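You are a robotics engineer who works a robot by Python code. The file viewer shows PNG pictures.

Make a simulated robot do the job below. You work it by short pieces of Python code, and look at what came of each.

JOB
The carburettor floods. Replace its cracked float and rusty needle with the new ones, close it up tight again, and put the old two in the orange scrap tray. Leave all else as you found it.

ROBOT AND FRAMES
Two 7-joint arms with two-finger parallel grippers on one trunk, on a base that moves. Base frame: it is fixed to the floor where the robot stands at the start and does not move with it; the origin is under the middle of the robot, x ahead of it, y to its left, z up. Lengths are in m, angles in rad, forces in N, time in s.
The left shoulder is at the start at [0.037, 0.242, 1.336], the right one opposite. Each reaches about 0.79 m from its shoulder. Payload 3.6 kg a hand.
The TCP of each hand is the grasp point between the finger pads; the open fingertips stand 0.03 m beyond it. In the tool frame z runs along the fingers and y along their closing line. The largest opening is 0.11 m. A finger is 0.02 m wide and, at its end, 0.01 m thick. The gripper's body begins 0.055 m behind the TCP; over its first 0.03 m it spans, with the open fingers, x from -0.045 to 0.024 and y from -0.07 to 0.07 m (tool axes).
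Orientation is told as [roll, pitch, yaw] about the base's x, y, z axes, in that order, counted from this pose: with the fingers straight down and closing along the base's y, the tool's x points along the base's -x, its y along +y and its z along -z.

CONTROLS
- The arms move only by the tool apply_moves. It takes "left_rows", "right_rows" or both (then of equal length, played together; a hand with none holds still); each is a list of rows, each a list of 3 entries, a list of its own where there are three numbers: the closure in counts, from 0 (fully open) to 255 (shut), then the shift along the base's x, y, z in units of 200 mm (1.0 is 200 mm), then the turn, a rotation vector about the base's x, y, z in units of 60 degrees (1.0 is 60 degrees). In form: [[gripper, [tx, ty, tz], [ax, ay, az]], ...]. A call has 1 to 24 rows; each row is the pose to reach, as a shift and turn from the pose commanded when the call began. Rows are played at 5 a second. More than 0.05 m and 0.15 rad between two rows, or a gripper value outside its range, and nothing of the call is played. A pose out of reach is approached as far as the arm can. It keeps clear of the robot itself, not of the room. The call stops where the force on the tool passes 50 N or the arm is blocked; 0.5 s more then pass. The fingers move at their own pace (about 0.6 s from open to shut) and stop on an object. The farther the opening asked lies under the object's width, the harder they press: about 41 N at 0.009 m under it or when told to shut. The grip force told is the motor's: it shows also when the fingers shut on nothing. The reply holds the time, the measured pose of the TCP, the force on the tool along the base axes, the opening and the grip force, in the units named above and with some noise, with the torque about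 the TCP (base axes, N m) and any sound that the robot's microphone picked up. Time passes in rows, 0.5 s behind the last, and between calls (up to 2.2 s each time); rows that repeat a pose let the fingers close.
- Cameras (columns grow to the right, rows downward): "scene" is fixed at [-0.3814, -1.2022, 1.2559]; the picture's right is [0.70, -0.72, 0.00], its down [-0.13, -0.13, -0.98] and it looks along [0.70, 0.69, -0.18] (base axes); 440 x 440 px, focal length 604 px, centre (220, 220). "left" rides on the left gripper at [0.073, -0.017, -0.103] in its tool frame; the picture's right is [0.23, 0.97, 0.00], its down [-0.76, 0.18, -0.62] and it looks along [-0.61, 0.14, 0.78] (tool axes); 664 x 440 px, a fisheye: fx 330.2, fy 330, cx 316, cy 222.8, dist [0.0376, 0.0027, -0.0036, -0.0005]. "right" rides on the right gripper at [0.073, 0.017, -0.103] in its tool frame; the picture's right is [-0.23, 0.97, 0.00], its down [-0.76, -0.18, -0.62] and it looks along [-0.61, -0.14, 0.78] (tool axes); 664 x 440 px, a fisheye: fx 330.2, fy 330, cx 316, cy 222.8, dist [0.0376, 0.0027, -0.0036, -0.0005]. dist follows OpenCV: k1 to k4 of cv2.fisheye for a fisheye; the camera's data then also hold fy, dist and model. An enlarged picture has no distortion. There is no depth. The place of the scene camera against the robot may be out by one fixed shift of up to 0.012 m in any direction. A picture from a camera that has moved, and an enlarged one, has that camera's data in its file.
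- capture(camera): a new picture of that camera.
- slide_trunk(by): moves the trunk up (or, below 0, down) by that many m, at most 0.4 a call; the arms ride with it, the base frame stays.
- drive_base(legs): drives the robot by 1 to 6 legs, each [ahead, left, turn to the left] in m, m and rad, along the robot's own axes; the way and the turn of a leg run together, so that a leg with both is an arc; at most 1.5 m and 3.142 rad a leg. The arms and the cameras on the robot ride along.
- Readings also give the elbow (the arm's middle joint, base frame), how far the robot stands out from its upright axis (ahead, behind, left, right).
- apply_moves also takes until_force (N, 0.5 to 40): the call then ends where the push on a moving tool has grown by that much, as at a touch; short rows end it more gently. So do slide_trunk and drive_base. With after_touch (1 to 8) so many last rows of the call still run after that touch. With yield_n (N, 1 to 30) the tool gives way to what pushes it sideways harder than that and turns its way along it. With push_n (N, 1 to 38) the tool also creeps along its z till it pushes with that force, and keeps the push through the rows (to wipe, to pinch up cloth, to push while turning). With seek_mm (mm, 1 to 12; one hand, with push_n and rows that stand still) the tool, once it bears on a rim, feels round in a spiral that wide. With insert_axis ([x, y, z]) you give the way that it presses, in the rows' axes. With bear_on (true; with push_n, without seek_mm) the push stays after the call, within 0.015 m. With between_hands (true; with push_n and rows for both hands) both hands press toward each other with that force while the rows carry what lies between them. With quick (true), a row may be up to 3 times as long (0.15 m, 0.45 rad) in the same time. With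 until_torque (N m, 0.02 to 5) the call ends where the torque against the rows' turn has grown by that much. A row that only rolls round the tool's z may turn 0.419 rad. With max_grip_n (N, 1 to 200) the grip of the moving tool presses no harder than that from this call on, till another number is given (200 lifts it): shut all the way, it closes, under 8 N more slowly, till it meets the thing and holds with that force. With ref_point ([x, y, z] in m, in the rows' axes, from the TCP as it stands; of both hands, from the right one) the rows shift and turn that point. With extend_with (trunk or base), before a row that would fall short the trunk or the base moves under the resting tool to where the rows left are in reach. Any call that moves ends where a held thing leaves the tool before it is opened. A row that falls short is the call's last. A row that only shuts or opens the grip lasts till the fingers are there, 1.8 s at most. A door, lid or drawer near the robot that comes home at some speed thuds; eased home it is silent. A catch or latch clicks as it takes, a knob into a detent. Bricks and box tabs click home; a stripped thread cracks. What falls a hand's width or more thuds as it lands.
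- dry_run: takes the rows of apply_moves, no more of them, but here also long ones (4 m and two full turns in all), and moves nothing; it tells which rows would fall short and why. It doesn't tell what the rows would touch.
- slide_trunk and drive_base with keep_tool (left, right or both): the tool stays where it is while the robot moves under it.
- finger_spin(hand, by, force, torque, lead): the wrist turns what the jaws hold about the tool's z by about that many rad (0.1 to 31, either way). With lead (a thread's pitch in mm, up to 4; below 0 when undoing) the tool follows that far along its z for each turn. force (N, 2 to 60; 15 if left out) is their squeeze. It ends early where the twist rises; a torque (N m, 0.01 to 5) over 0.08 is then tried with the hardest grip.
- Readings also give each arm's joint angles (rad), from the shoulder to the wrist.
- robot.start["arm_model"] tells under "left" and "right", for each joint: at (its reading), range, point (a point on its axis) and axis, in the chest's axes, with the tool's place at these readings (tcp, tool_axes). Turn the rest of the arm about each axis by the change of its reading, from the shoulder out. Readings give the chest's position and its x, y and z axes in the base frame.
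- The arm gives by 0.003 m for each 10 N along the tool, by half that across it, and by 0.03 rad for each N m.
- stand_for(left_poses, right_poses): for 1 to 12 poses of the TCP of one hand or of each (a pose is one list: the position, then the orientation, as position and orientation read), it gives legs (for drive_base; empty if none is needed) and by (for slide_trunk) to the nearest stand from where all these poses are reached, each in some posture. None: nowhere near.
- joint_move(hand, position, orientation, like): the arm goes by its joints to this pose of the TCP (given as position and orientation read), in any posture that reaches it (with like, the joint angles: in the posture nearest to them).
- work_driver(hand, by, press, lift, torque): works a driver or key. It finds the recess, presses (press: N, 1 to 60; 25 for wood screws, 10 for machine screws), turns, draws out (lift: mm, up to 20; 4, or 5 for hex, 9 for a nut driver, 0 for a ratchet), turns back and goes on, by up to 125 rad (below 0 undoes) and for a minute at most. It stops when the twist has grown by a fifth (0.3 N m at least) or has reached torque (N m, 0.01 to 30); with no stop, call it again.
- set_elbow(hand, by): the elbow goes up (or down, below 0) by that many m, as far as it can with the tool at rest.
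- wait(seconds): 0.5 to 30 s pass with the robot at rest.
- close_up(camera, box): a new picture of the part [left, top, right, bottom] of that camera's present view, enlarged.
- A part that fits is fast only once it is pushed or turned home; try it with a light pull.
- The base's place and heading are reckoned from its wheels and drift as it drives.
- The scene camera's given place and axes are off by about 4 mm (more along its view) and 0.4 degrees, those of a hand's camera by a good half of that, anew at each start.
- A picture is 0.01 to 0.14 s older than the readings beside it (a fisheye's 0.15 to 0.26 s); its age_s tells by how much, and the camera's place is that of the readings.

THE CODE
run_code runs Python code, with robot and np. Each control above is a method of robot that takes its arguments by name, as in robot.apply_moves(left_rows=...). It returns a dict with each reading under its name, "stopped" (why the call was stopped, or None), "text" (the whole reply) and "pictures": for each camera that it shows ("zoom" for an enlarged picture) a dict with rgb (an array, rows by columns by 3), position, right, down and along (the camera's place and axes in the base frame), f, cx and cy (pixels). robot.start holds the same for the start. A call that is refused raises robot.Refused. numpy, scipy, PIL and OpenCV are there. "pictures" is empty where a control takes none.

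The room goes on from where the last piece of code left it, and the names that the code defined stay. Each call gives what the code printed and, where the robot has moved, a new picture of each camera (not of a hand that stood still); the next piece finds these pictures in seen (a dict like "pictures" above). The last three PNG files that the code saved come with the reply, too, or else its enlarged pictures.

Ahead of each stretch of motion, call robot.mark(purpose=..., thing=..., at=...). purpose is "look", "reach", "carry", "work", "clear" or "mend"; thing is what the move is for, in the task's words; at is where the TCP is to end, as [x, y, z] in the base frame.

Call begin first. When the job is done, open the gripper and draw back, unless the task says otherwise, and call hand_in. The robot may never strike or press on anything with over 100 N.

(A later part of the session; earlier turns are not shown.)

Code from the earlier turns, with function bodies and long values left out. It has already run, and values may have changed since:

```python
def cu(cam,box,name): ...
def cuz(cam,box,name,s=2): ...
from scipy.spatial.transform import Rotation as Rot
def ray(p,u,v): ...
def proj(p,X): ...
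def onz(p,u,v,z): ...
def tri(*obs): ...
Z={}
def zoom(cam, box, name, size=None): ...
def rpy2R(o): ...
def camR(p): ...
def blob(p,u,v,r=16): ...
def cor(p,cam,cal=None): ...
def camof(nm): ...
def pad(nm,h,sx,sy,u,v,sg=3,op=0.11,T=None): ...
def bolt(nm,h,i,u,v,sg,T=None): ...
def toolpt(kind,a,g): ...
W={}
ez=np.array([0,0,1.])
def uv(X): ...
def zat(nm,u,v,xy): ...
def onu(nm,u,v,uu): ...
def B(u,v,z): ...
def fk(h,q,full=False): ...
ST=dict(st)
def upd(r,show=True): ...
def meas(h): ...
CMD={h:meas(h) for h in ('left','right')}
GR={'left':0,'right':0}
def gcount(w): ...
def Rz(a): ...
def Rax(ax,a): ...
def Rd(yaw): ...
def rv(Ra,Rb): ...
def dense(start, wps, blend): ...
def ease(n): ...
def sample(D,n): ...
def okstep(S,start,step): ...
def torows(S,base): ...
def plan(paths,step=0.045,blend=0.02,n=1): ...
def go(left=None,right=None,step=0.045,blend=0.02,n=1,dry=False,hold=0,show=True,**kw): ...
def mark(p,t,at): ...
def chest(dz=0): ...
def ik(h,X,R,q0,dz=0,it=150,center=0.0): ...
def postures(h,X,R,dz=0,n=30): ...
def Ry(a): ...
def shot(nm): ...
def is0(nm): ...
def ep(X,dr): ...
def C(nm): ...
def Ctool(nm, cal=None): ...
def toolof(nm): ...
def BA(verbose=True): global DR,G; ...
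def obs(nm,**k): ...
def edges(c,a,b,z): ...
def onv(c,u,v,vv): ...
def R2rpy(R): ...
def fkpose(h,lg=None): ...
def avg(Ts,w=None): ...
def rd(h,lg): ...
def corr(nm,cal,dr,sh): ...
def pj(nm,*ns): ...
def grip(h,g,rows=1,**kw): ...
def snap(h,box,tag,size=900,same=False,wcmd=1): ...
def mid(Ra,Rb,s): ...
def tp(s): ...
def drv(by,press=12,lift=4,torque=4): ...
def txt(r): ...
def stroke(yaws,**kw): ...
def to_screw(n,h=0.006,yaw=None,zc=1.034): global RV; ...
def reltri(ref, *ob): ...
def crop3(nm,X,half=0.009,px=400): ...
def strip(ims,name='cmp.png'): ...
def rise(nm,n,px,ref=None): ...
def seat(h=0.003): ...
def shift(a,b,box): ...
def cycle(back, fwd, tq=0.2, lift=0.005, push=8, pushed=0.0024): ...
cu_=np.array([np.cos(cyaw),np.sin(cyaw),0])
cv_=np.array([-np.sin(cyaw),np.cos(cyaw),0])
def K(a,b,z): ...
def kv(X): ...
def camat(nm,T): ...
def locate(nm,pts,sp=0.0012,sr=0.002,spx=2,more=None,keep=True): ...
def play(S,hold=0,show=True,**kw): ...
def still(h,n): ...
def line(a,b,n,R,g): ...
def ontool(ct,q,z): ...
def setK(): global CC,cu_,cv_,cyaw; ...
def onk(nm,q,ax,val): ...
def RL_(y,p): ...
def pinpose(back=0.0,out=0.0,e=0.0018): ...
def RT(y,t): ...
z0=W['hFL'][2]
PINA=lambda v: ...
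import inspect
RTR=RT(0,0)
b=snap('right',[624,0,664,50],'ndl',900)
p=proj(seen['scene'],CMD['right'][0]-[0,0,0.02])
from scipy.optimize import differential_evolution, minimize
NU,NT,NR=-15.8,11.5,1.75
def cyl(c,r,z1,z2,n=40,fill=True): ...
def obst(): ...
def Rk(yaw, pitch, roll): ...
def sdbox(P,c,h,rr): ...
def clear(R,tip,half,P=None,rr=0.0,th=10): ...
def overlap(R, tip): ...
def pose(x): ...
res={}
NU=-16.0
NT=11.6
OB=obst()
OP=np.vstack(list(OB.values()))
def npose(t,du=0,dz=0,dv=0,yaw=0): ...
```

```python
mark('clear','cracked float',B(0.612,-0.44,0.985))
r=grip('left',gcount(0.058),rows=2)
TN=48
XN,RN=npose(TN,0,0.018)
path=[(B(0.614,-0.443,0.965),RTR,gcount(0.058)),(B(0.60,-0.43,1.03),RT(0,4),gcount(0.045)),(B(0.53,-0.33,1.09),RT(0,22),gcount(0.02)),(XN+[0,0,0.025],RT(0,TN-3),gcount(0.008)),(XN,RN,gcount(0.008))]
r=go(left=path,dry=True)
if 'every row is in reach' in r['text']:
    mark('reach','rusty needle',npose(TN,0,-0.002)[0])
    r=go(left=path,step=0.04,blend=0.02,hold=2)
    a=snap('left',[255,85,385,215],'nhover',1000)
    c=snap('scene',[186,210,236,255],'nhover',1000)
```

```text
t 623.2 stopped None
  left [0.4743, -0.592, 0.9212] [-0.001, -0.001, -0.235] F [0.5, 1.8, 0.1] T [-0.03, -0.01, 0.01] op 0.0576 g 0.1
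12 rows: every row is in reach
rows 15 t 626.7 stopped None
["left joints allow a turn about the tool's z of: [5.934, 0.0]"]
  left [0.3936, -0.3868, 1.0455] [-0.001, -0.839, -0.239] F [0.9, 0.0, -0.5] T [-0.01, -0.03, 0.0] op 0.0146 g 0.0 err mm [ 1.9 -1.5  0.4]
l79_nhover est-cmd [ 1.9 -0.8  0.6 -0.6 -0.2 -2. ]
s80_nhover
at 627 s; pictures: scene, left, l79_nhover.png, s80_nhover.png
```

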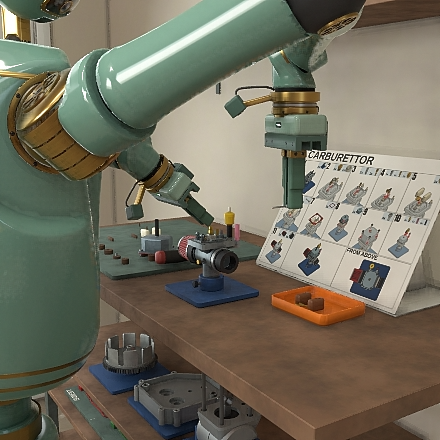

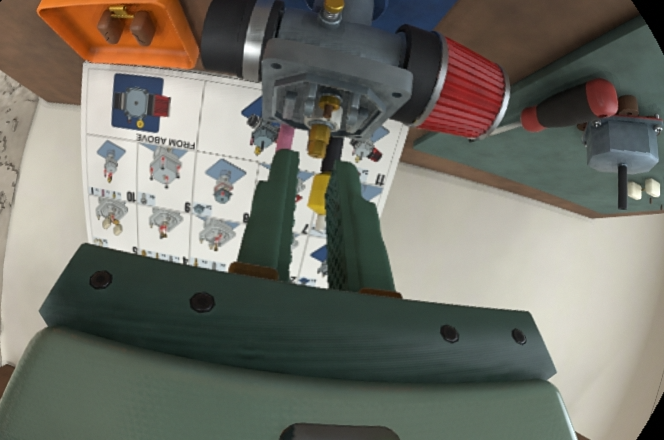

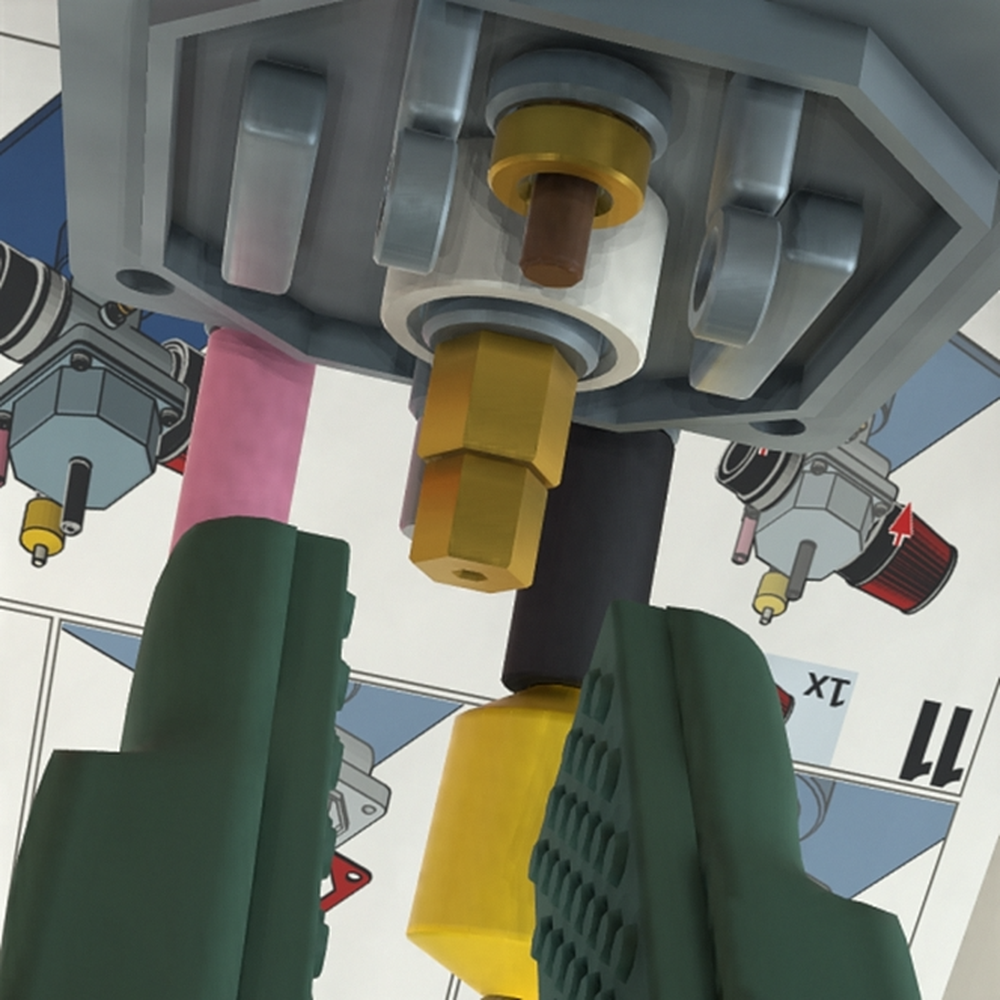

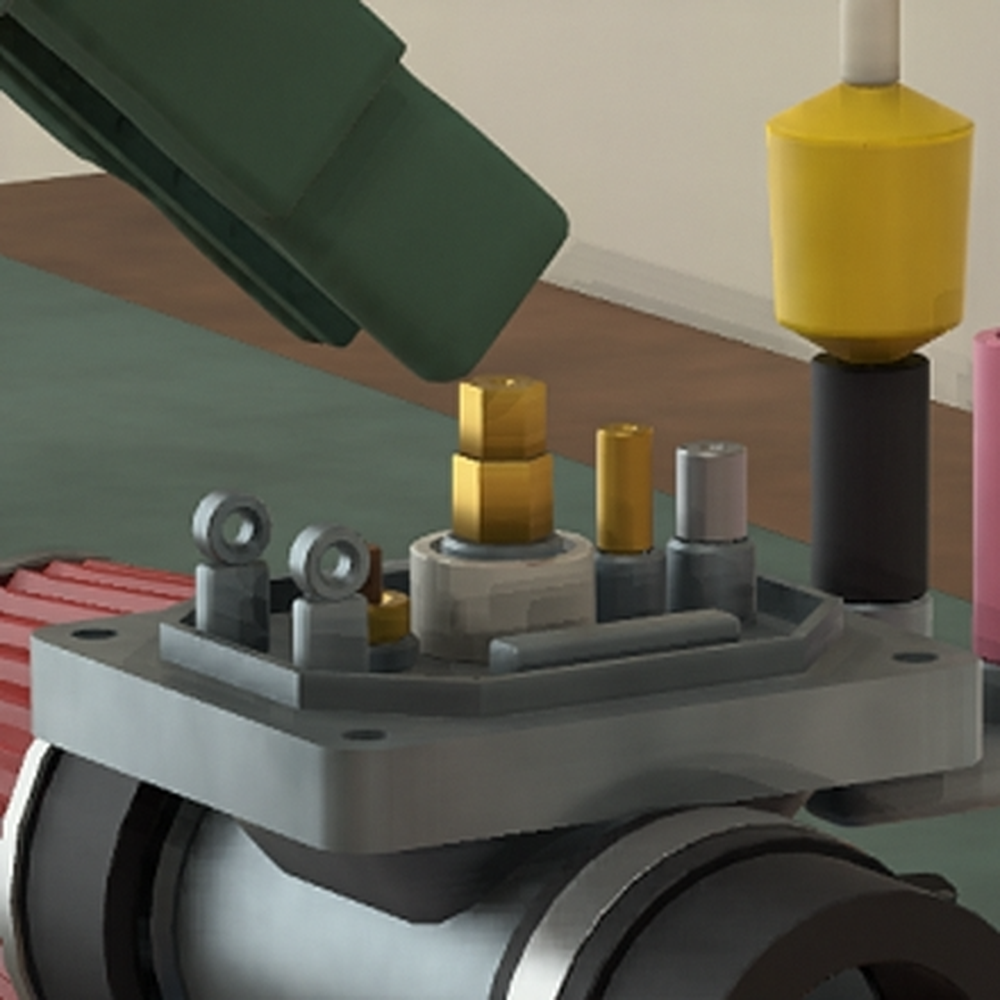

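```python
lN=a; sN2=c
w=snap('left',[235,30,435,230],'nwide',1000,same=True)
print({k:np.round(proj(C(w),W[k]),1) for k in ['hFL','hFR','hBL','hBR','jet']})
T=locate(lN,[(W['hBR'],(146,282)),(W['hBL'],(777,427)),(W['jet'],(470,574))])
print(np.round(kv(T[0]+T[1]@[0.01,0,0.03])-[0,0,z0],4), ST['left_joint angles'])
for s_ in (-1,1):
    for xx in (0.01,-0.01):
        X=T[0]+T[1]@[xx,s_*0.0073,0.03]; print(s_,xx,np.round(proj(C(lN),X),1),np.round(proj(C(sN2),X),1),np.round(proj(C(sN2),X+T[1]@[0,s_*0.01,0]),1))
print('needle',np.round((onk(lN,(551,272),0,-0.016)-[0,0,z0])*1000,2))
print('seat',np.round((onk(lN,(566,192),0,-0.016)-[0,0,z0])*1000,2))
print(tri((C(lN),551,272),(C('r76_ndl'),727,685)),np.round((kv(tri((C(lN),551,272),(C('r76_ndl'),727,685))[0])-[0,0,z0])*1000,2))
print({h:[ (j['range']) for j in robot.start['arm_model'][h]['joints']] if 'joints' in robot.start['arm_model'][h] else list(robot.start['arm_model'][h].keys()) for h in ['left']})
```

```text
l80_nwide est-cmd [ 1.9 -0.8  0.6 -0.6 -0.2 -2. ]
{'hFL': array([767.8, 374.4]), 'hFR': array([211.8, 233.5]), 'hBL': array([583. , 583.7]), 'hBR': array([202.9, 497.2]), 'jet': array([397.4, 672.1])}
locate d [-0.5 -0.3 -0.5 -0.3  0.5  0.2] res [ 0.   0.3  0.3 -1.  -0.3  0.5]
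[-0.0149 -0.0008  0.0295] [1.862, 0.316, -1.93, 2.412, 1.464, -2.103, 2.878]
-1 0.01 [364.9 540.5] [412.5 378.2] [466.4 395.7]
-1 -0.01 [302.8 815.8] [531.3 211.7] [585.9 227.9]
1 0.01 [600.9 591. ] [335.2 353.2] [283.1 336.4]
1 -0.01 [521.3 858.8] [453.  188.5] [400.3 172.9]
needle [-16.    -0.05  11.29]
seat [-16.     0.01   6.23]
(array([ 0.4069, -0.389 ,  0.9994]), [0.0001, 0.0001]) [-15.99   0.03  11.41]
{'left': ['at', 'range', 'point', 'axis', 'slides', 'tcp', 'tool_axes']}
at 627 s; pictures: l80_nwide.png
```

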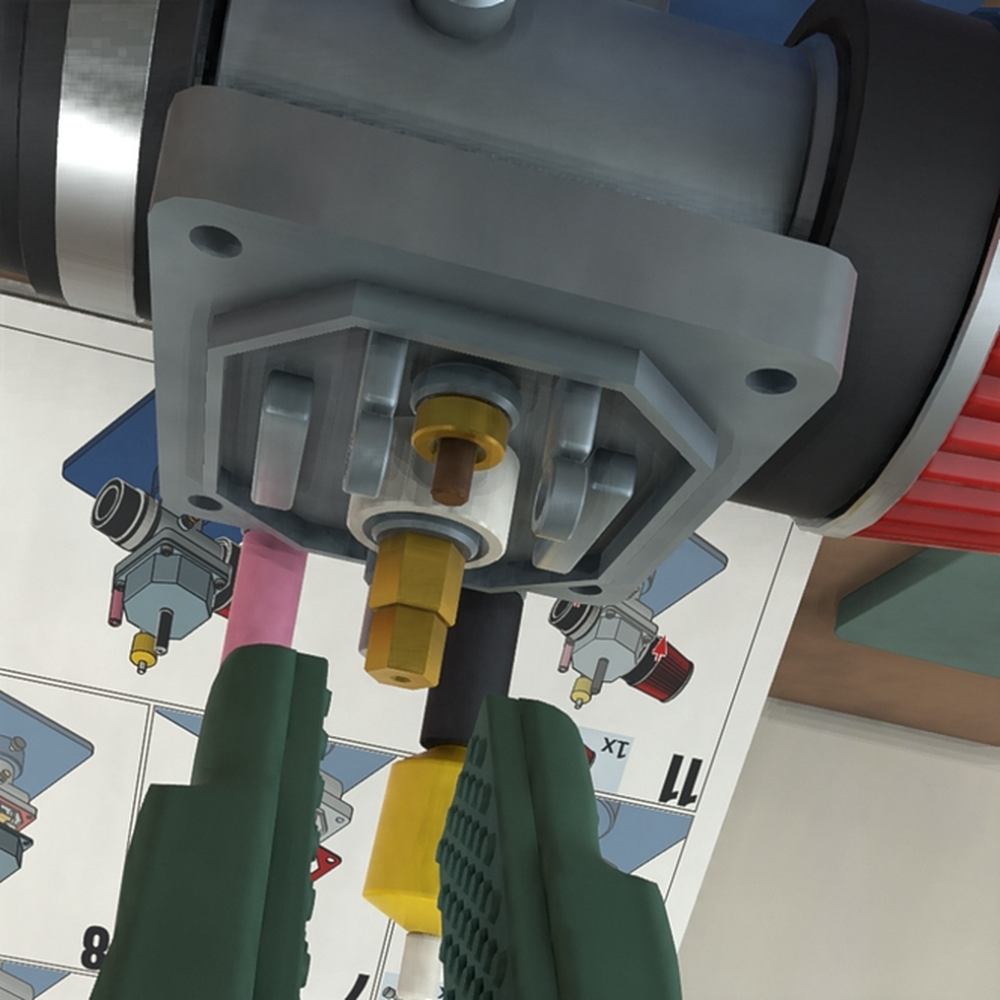

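```python
print(np.round(robot.start['arm_model']['left']['range'],3).tolist())
NT=11.4
for t in (46,48,50,51,52,54):
    al=np.radians(90-t)
    for uc in (-16.4,-16,-15.6):
        zc=12.9+(3.4-(uc+25)*np.sin(al))/np.cos(al)
        zax=zc+((-16-uc)*np.tan(np.radians(t)) if uc<-16 else (uc+16)*np.tan(al))
        print(t,uc,'zc %.2f overlap %.2f rear u %.2f z %.1f'%(zc,NT-zax,uc+20*np.cos(np.radians(t)),zc+20*np.sin(np.radians(t))))
for t in (50,52,55):
    X,R=npose(t,0,-0.003); go(left=[(X,R)],dry=True,step=0.01)
# ring size from the close pictures
for nm,qs in [(lN,[(405,268),(415,131),(735,343),(750,208)])]:
    for q in qs: print(q,np.round((onk(nm,q,0,-0.025)-[0,0,z0])*1000,1))
c=snap('scene',[193,230,209,246],'ringzoom',960)
for q in [(0,0)]:
    a_=np.linspace(0,2*np.pi,24)
import cv2
im=Z[c]['rgb'].copy()
for vv in (-0.011,0.008):
    for an in np.linspace(0,2*np.pi,36):
        p=proj(C(c),K(-0.025+0.0034*np.cos(an),vv,z0+0.0129+0.0034*np.sin(an))); cv2.circle(im,tuple(int(x) for x in p),2,(255,0,0),-1)
from PIL import Image
Image.fromarray(im).save('ov.png')
```

```text
[[-1.152, 2.967], [-0.401, 2.566], [-2.566, 2.566], [0.035, 2.513], [-2.862, 2.862], [-2.862, 2.862], [-3.002, 3.002]]
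46 -16.4 zc 9.32 overlap 1.66 rear u -2.51 z 23.7
46 -16 zc 8.94 overlap 2.46 rear u -2.11 z 23.3
46 -15.6 zc 8.55 overlap 2.46 rear u -1.71 z 22.9
48 -16.4 zc 9.73 overlap 1.22 rear u -3.02 z 24.6
48 -16 zc 9.37 overlap 2.03 rear u -2.62 z 24.2
48 -15.6 zc 9.01 overlap 2.03 rear u -2.22 z 23.9
50 -16.4 zc 10.12 overlap 0.80 rear u -3.54 z 25.4
50 -16 zc 9.79 overlap 1.61 rear u -3.14 z 25.1
50 -15.6 zc 9.45 overlap 1.61 rear u -2.74 z 24.8
51 -16.4 zc 10.31 overlap 0.60 rear u -3.81 z 25.9
51 -16 zc 9.99 overlap 1.41 rear u -3.41 z 25.5
51 -15.6 zc 9.66 overlap 1.41 rear u -3.01 z 25.2
52 -16.4 zc 10.50 overlap 0.39 rear u -4.09 z 26.3
52 -16 zc 10.18 overlap 1.22 rear u -3.69 z 25.9
52 -15.6 zc 9.87 overlap 1.22 rear u -3.29 z 25.6
54 -16.4 zc 10.85 overlap -0.00 rear u -4.64 z 27.0
54 -16 zc 10.56 overlap 0.84 rear u -4.24 z 26.7
54 -15.6 zc 10.27 overlap 0.84 rear u -3.84 z 26.5
4 rows: every row is in reach
4 rows: every row is in reach
4 rows: every row is in reach
(405, 268) [-25.   -9.2  16.7]
(415, 131) [-25.  -10.    8.9]
(735, 343) [-25.   10.   16.6]
(750, 208) [-25.    9.5   8.7]
s81_ringzoom
at 627 s; pictures: scene, s81_ringzoom.png, ov.png
```

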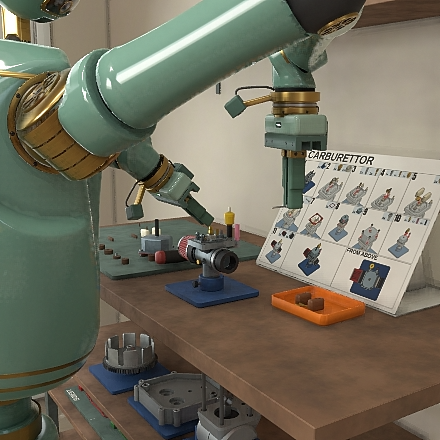

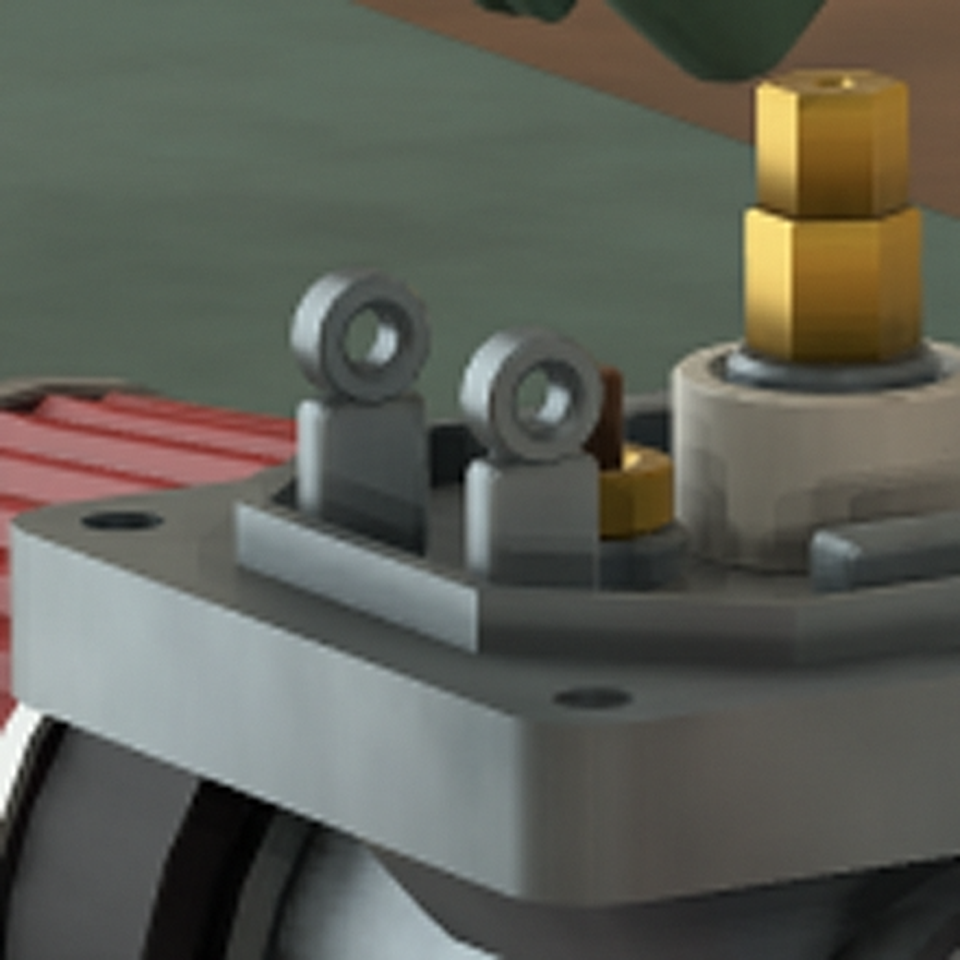

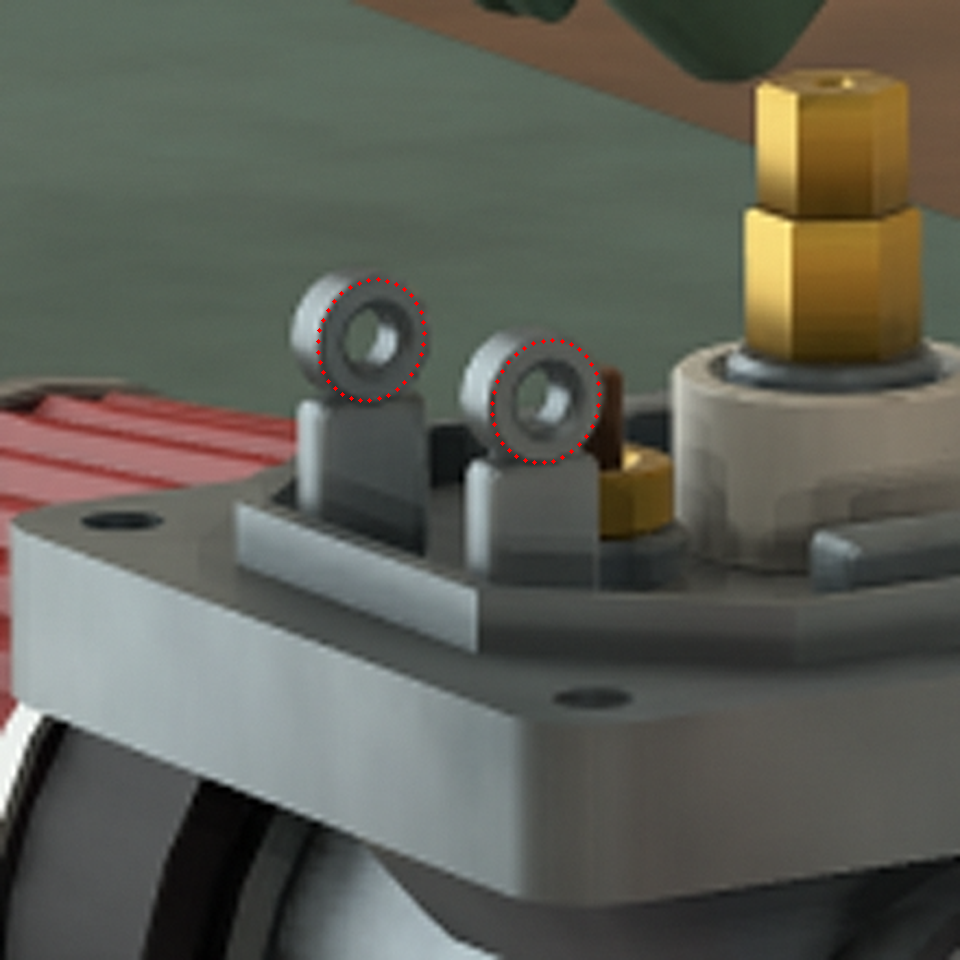

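```python
TN=50
def cpose(uc,vc,zc,t=None):
    R=RT(0,TN if t is None else t); return K(uc/1000,vc/1000,z0+zc/1000)-R@np.array([0.01,0,0.03]),R
NB=[-15.8-0.6,0.5,13.8]
X,R=cpose(*NB)
r=play({'left':[(s[0],s[1],gcount(0.0065)) for s in plan({'left':[(X,R)]},step=0.006)['left']]},hold=2)
a=snap('left',[255,85,385,215],'n2',1000)
c=snap('scene',[193,224,215,246],'n2',900)
print({k:np.round(proj(C(a),W[k]),1) for k in ['hFL','hFR','hBL','hBR','jet']},np.round(proj(C(a),K(-0.016,0,z0+0.0114)),1))
```

```text
rows 6 t 628.2 stopped None []
  left [0.3917, -0.3853, 1.028] [0.0, -0.866, -0.24] F [0.4, -0.7, 0.5] T [0.03, -0.01, -0.01] op 0.007 g 0.1 err mm [ 1.2 -0.8 -0.7]
l82_n2 est-cmd [ 1.6 -0.6 -0.2  1.6  5.6 -3. ]
s83_n2
{'hFL': array([1022.1,  359.1]), 'hFR': array([ 85.9, 140.9]), 'hBL': array([736.4, 595.4]), 'hBR': array([ 99.3, 458.3]), 'jet': array([413. , 799.6])} [488.7 526.2]
at 628 s; pictures: scene, left, l82_n2.png, s83_n2.png
```

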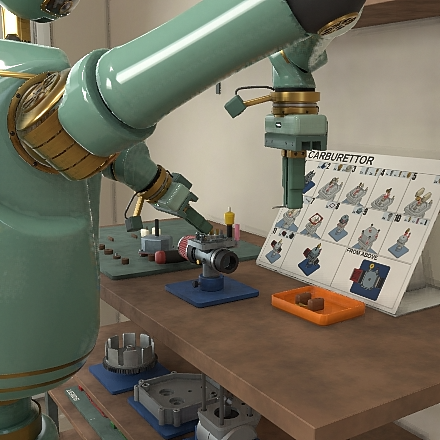

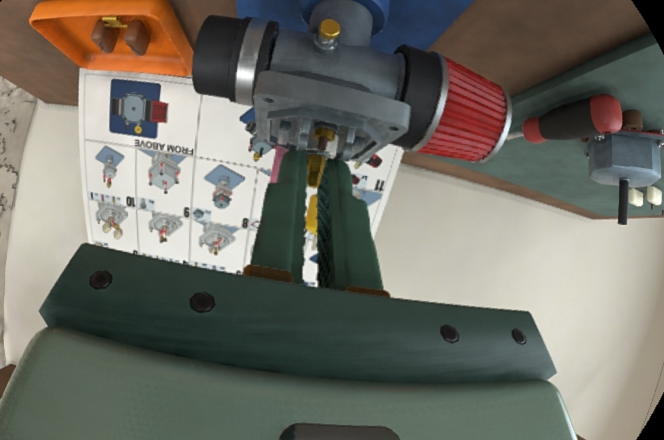

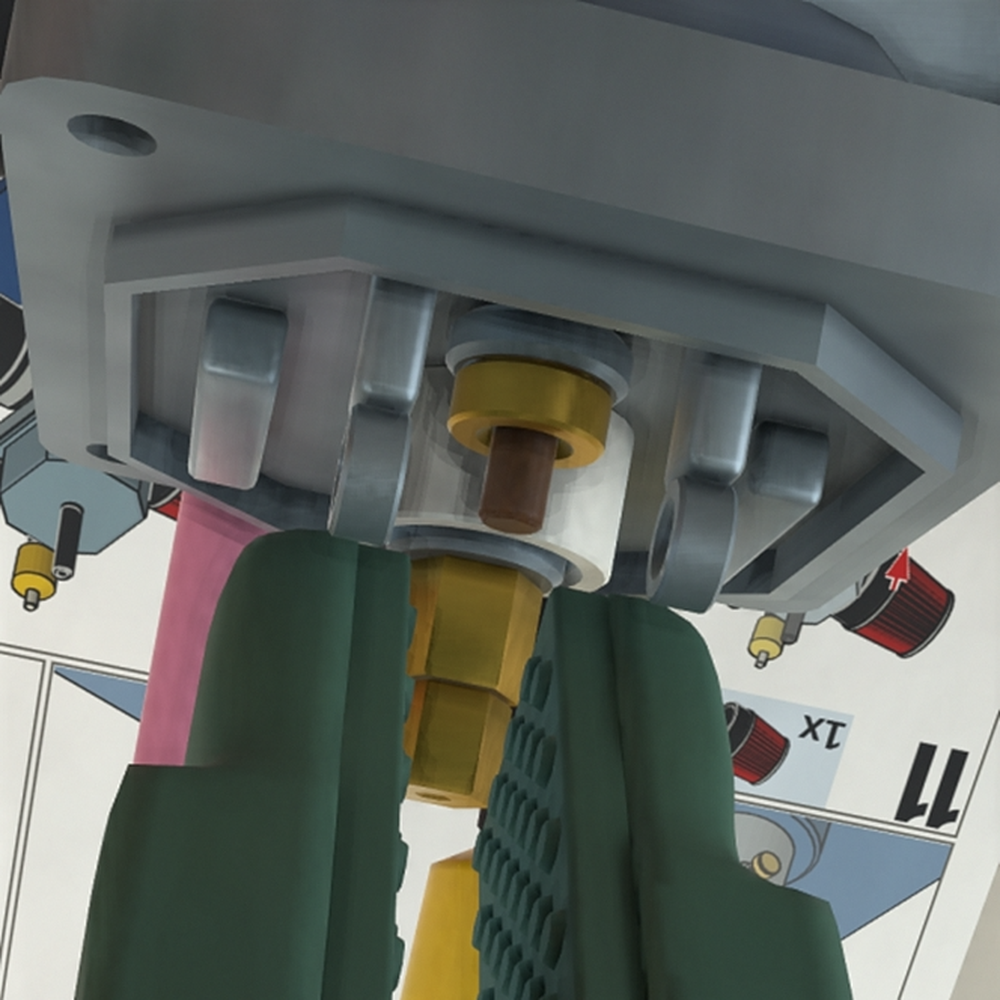

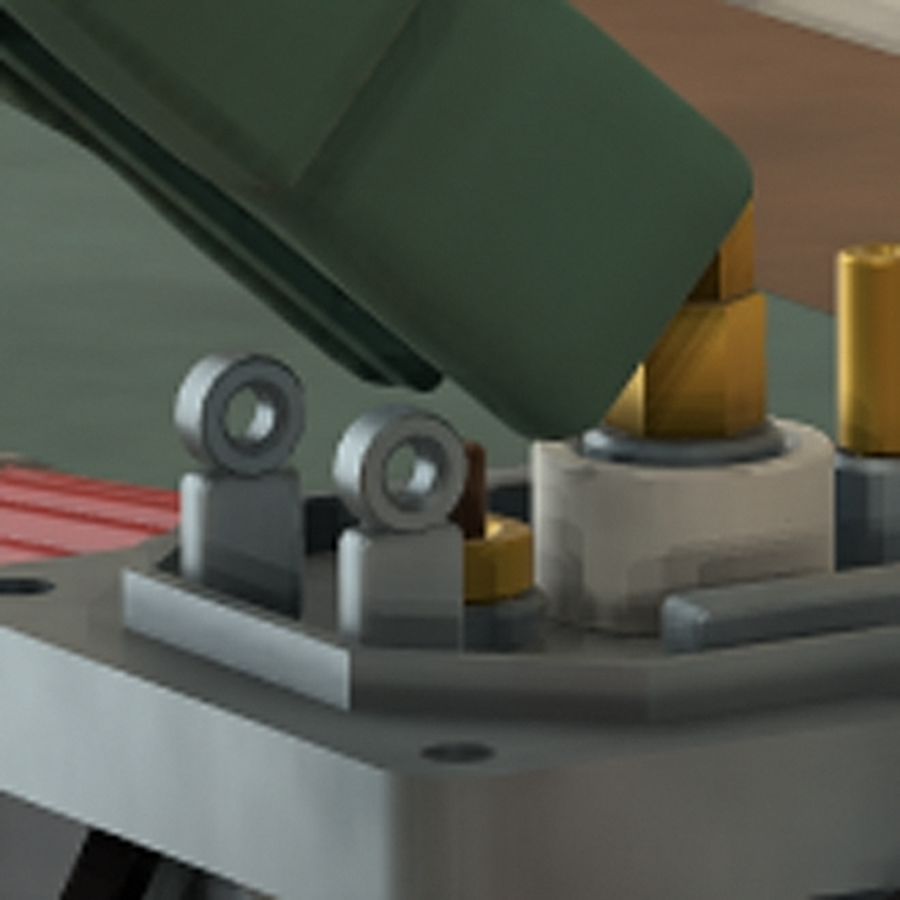

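```python
W['oneedle']=K(-0.016,0,z0+0.0114); W['seat']=K(-0.016,0,z0+0.00625)
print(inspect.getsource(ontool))
for q in [(410,556),(553,589)]:
    print(np.round(ontool(a,q,0,0.01)*1000,2), np.round(ontool(a,q,2,0.03)*1000,2))
T=locate(a,[(W['hFR'],(111,134)),(W['oneedle'],(511,520)),(W['jet'],(436,795)),(W['seat'],(526,438))])
print('corner',np.round((kv(T[0]+T[1]@[0.01,0,0.03])-[0,0,z0])*1000,2))
for yy in (0.0042,):
    for xx,zz in ((0.01,0.03),(0.0095,0.0295)):
        print(np.round(proj(C(c),T[0]+T[1]@[xx,yy,zz]),1))
print(np.round(proj(C(c),W['oneedle']),1),np.round(proj(C(c),W['hFR']),1))
print('scene corner',np.round((onk(c,(440,388),1,0.0042-0.0011)-[0,0,z0])*1000,2))
```

```text
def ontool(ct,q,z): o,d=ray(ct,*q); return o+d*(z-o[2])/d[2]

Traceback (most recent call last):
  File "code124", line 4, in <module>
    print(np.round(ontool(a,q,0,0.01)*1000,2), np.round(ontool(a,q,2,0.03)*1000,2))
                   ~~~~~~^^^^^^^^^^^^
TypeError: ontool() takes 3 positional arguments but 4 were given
at 628 s; pictures: none, as the robot has not moved
```

```python
for q in [(410,556),(553,589)]:
    print(np.round(ontool(Ctool(a),q,0.03)*1000,2))
T=locate(a,[(W['hFR'],(111,134)),(W['oneedle'],(511,520)),(W['jet'],(436,795)),(W['seat'],(526,438))])
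print('corner',np.round((kv(T[0]+T[1]@[0.01,0,0.03])-[0,0,z0])*1000,2))
for yy in (0.0042,):
    for xx,zz in ((0.01,0.03),(0.0095,0.0295)):
        print(np.round(proj(C(c),T[0]+T[1]@[xx,yy,zz]),1))
print(np.round(proj(C(c),W['oneedle']),1),np.round(proj(C(c),W['hFR']),1))
print('scene corner',np.round((onk(c,(440,388),1,0.0042-0.0011)-[0,0,z0])*1000,2))
```

```text
[ 9.56 -4.47 30.  ]
[ 9.4   4.43 30.  ]
locate d [ 0.1 -1.3  0.5  0.4 -0.1 -0.6] res [ 0.4  0.3  0.7  0.7 -2.1 -0.   0.6 -1. ]
corner [-14.91  -1.04  14.09]
[439.  392.7]
[438.1 381.1]
[450.5 448.8] [457.7 752.5]
scene corner [-14.86   3.1   14.38]
at 628 s; pictures: none, as the robot has not moved
```

```python
NB=[-17.3,1.5,12.8]
S=[cpose(*NB)+(GR['left'],)]+[cpose(NB[0],NB[1],z)+(GR['left'],) for z in (12.0,11.2,10.5,9.8,9.1,8.4,7.8)]
r=play({'left':S},until_force=3)
print([l for l in r['text'].split('\n') if 'mean' in l])
a=snap('left',[255,85,385,215],'n3',1000)
c=snap('scene',[193,224,215,246],'n3',900)
```

```text
rows 8 t 630.2 stopped stopped in row 7 (left hand): the force on the tool changed by as much as was asked; the commanded pose now lies on the row's line, as far along as the tool got ["stopped in row 7 (left hand): the force on the tool changed by as much as was asked; the commanded pose now lies on the row's line, as far along as the tool got"]
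  left [0.3919, -0.3845, 1.0259] [0.0, -0.87, -0.24] F [0.4, -0.2, -0.1] T [-0.04, 0.0, -0.01] op 0.007 g 0.1 err mm [0. 0. 0.]
[]
l84_n3 est-cmd [-0.4  0.4 -0.2  0.1 -0.5  0.2]
s85_n3
at 630 s; pictures: scene, left, l84_n3.png, s85_n3.png
```

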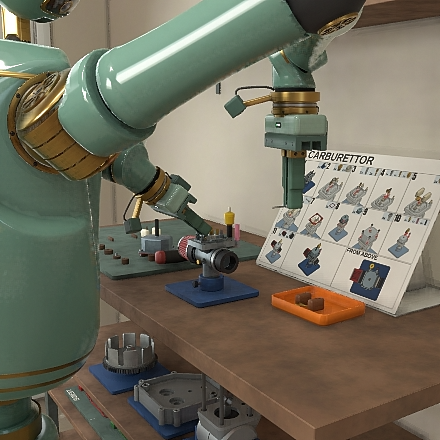

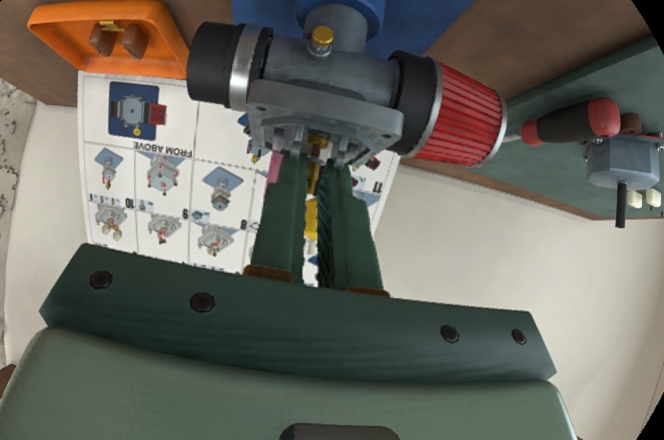

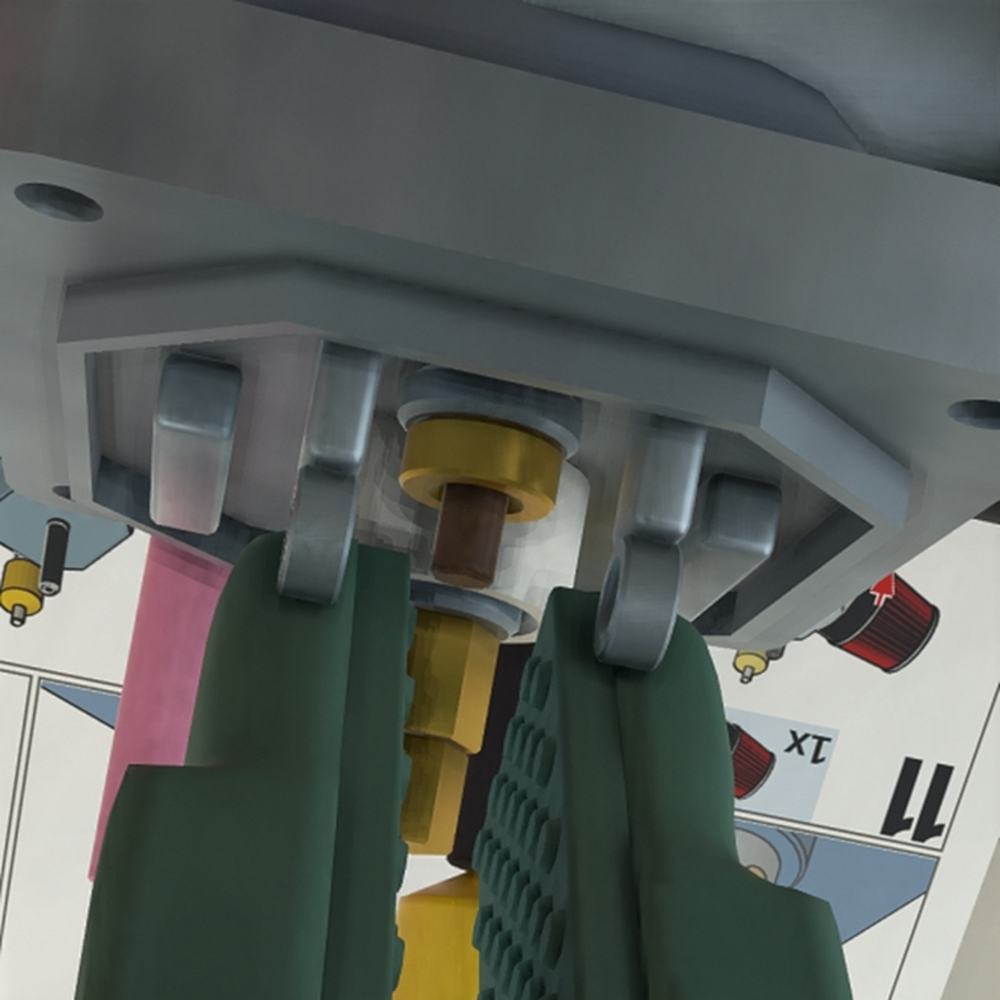

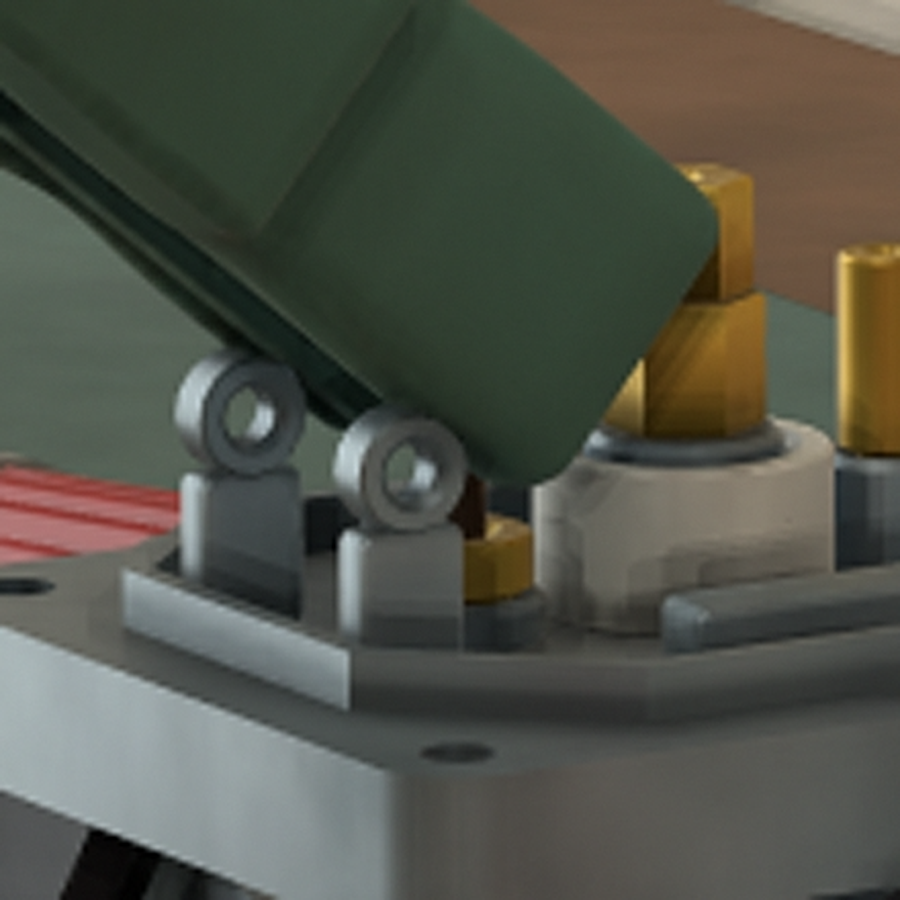

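```python
T=locate(a,[(W['hFR'],(59,202)),(W['oneedle'],(462,574)),(W['seat'],(478,495)),(W['hFL'],(992,415))])
cn=(kv(T[0]+T[1]@[0.01,0,0.03])-[0,0,z0])*1000
print('corner',np.round(cn,2),'pitch',np.degrees(np.arcsin(T[1][:,2]@cu_)))
s0=Z['s83_n2']['rgb'].astype(np.float32).mean(2); s1=Z[c]['rgb'].astype(np.float32).mean(2)
# finger shift between the two scene pictures (rear corner, lower corner)
print(np.round((onk(c,(718,230),1,cn[1]/1000-0.0135)-onk('s83_n2',(752,180),1,-0.001-0.0135))*1000,2))
print(np.round(kv(CMD['left'][0]+CMD['left'][1]@[0.01,0,0.03])*1000-[0,0,z0*1000],2))
```

```text
locate d [-0.6  0.2 -0.3  0.2 -0.   0. ] res [-0.3 -0.7  1.   2.4 -0.1 -1.9 -0.5  0.1]
corner [-16.29   1.11  10.52] pitch 49.87307446452984
[-1.06  2.11 -3.23]
[-15.16   0.8   10.94]
at 630 s; pictures: none, as the robot has not moved
```

```python
def nudge(h,du=0,dv=0,dz=0,n=1,hold=2,dp=0,g=None,about=(0.01,0,0.03),**kw):
    X0,R0=CMD[h]; P0=X0+R0@np.array(about); S=[]
    for i in range(1,n+1):
        f=i/n; R=Rax(cv_,-np.radians(dp*f))@R0
        S.append((P0+f*(du*cu_+dv*cv_+dz*ez)/1000-R@np.array(about),R,GR[h] if g is None else g))
    r=play({h:S},hold=hold,**kw)
    print('  mean',r.get(h+'_mean force'))
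    return r
def nshots(tag):
    a=snap('left',[255,85,385,215],tag,1000); c=snap('scene',[193,224,215,246],tag,900); return a,c
r=nudge('left',0.3,-1.0,-0.9,n=2,hold=2)
a,c=nshots('n4')
def track(n0,n1,pts,w=30,s=70):
    A=cv2.cvtColor(Z[n0]['rgb'],cv2.COLOR_RGB2GRAY); Bm=cv2.cvtColor(Z[n1]['rgb'],cv2.COLOR_RGB2GRAY); out=[]
    A=cv2.copyMakeBorder(A,200,200,200,200,cv2.BORDER_REPLICATE); Bm=cv2.copyMakeBorder(Bm,200,200,200,200,cv2.BORDER_REPLICATE)
    for (x,y) in pts:
        x=int(round(x))+200;y=int(round(y))+200
        m=cv2.matchTemplate(Bm[y-w-s:y+w+s+1,x-w-s:x+w+s+1],A[y-w:y+w+1,x-w:x+w+1],cv2.TM_CCOEFF_NORMED)
        _,sc,_,l=cv2.minMaxLoc(m); out.append((x-200+l[0]-s,y-200+l[1]-s,round(sc,2)))
    return out
NREF='l84_n3'; TREF=T
rimp=[(59,202),(290,322),(762,428),(478,470),(190,425)]
def rimX(q,z): return onz(C(NREF),q[0],q[1],z0+z)
RIMX=[W['hFR'],rimX(rimp[1],0.003),rimX(rimp[2],0.003),K(*onk(NREF,rimp[3],0,-0.0205)),rimX(rimp[4],0.0055)]
def where(a):
    tr=track(NREF,a,rimp); print(tr)
    T=locate(a,[(X,q[:2]) for X,q in zip(RIMX,tr) if q[2]>0.8])
    cn=(kv(T[0]+T[1]@[0.01,0,0.03])-[0,0,z0])*1000
    print('corner',np.round(cn,2),'pitch %.2f'%np.degrees(np.arcsin(T[1][:,2]@cu_))); return T
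T=where(a)
```

```text
rows 4 t 631.6 stopped None []
  left [0.3923, -0.3839, 1.0236] [0.0, -0.871, -0.241] F [0.4, -0.4, -0.2] T [0.01, 0.04, 0.01] op 0.0057 g 0.7 err mm [ 0.3  1.6 -1.4]
  mean [-0.28, -0.44, 0.19]
l86_n4 est-cmd [ 0.1  0.6 -1.   0.2  0.4 -1. ]
s87_n4
[(74, 219, 1.0), (304, 339, 0.96), (779, 445, 0.99), (495, 487, 0.98), (203, 441, 0.99)]
locate d [-0.5  0.1  0.2  0.1 -0.  -0.1] res [-0.9 -0.6  1.3  0.3  0.5  0.2 -1.7 -0.2  0.6  0.3]
corner [-15.48   0.13   9.51] pitch 49.82
at 632 s; pictures: scene, l86_n4.png, s87_n4.png
```

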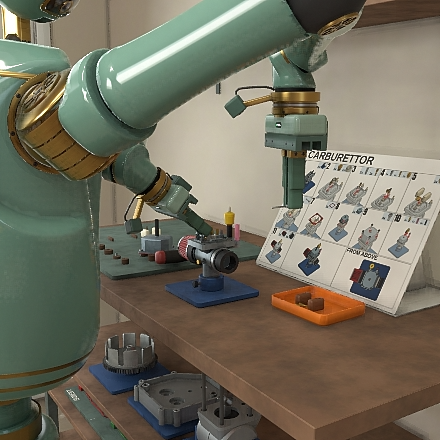

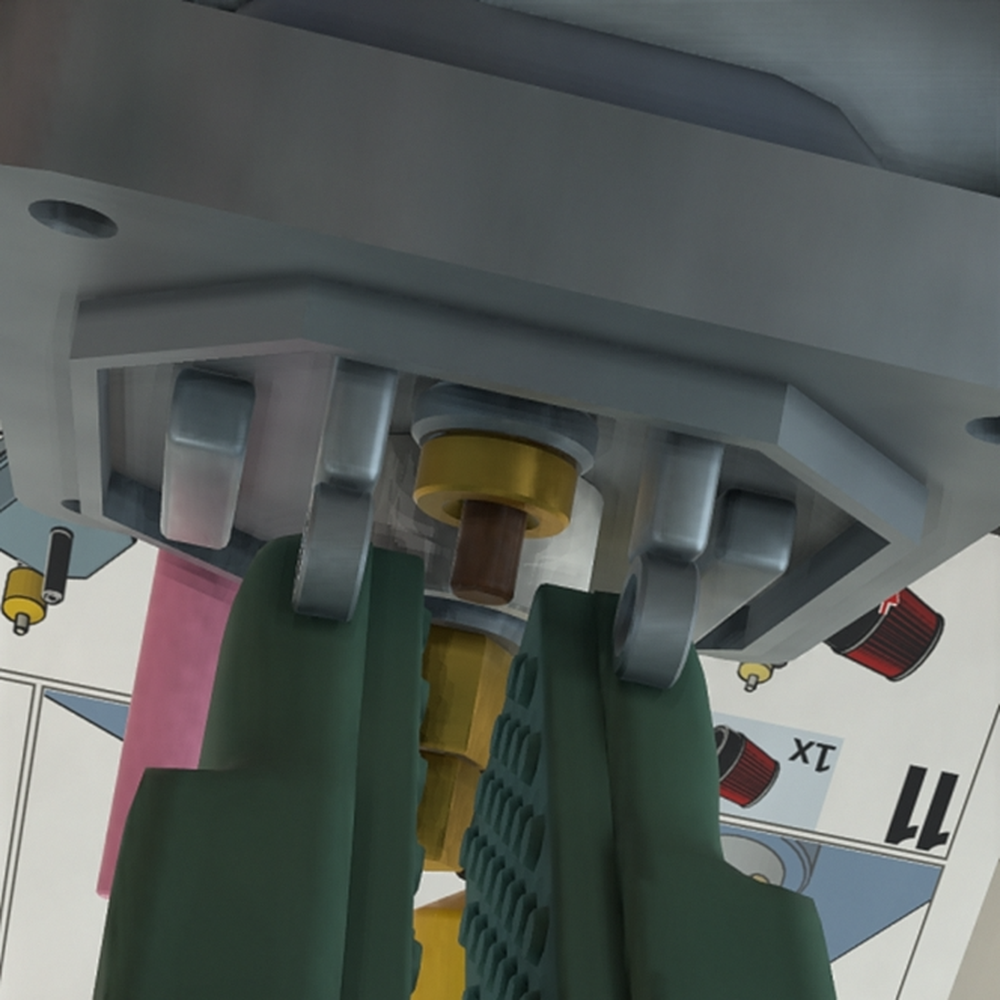

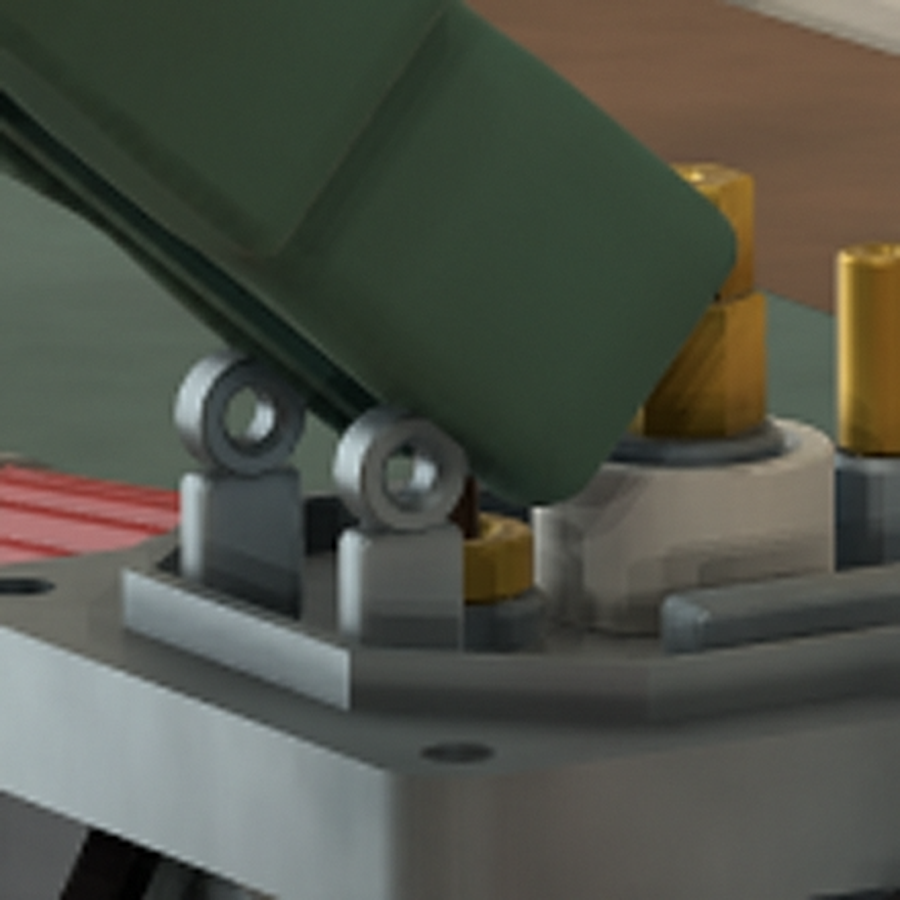

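```python
r=nudge('left',-0.7,0,0,n=1,hold=2)
a,c=nshots('n5'); T=where(a)
r=nudge('left',0,0,0,n=1,hold=3,g=gcount(0.002))
a,c=nshots('n6'); T=where(a)
```

```text
rows 3 t 632.4 stopped None []
  left [0.3914, -0.384, 1.0225] [0.0, -0.871, -0.243] F [-0.7, -0.5, -0.1] T [0.02, -0.04, 0.0] op 0.0057 g 0.0 err mm [ 0.1  1.4 -2.5]
  mean [-0.01, -0.11, -0.31]
l88_n5 est-cmd [ 0.2  1.2 -1.6 -0.3 -0.  -1.7]
s89_n5
[(67, 230, 0.99), (297, 349, 0.96), (770, 454, 1.0), (488, 495, 0.98), (196, 449, 0.99)]
locate d [-0.5 -0.1  0.2  0.3 -0.2 -0. ] res [-0.7 -1.1  0.8  0.   0.6  0.3 -2.1  0.2  1.4  0.7]
corner [-16.03   0.42   9.09] pitch 49.86
rows 4 t 633.4 stopped None []
  left [0.3909, -0.3841, 1.0227] [0.0, -0.874, -0.238] F [1.2, -0.6, 2.5] T [-0.05, -0.09, 0.0] op 0.0033 g 6.0 err mm [-0.4  1.3 -2.3]
  mean [-0.27, -1.41, 1.16]
l90_n6 est-cmd [-0.3  1.3 -1.5 -1.2 -2.5  0.4]
s91_n6
[(73, 229, 0.99), (303, 349, 0.93), (775, 455, 0.99), (491, 494, 0.98), (202, 447, 0.98)]
locate d [-0.4 -0.5  0.3 -0.3 -0.3  0.1] res [-0.3 -0.6  0.5 -0.4 -0.  -0.6 -0.6  0.5  0.3  1.3]
corner [-16.24   0.15   9.26] pitch 50.02
at 633 s; pictures: scene, s89_n5.png, l90_n6.png, s91_n6.png
```

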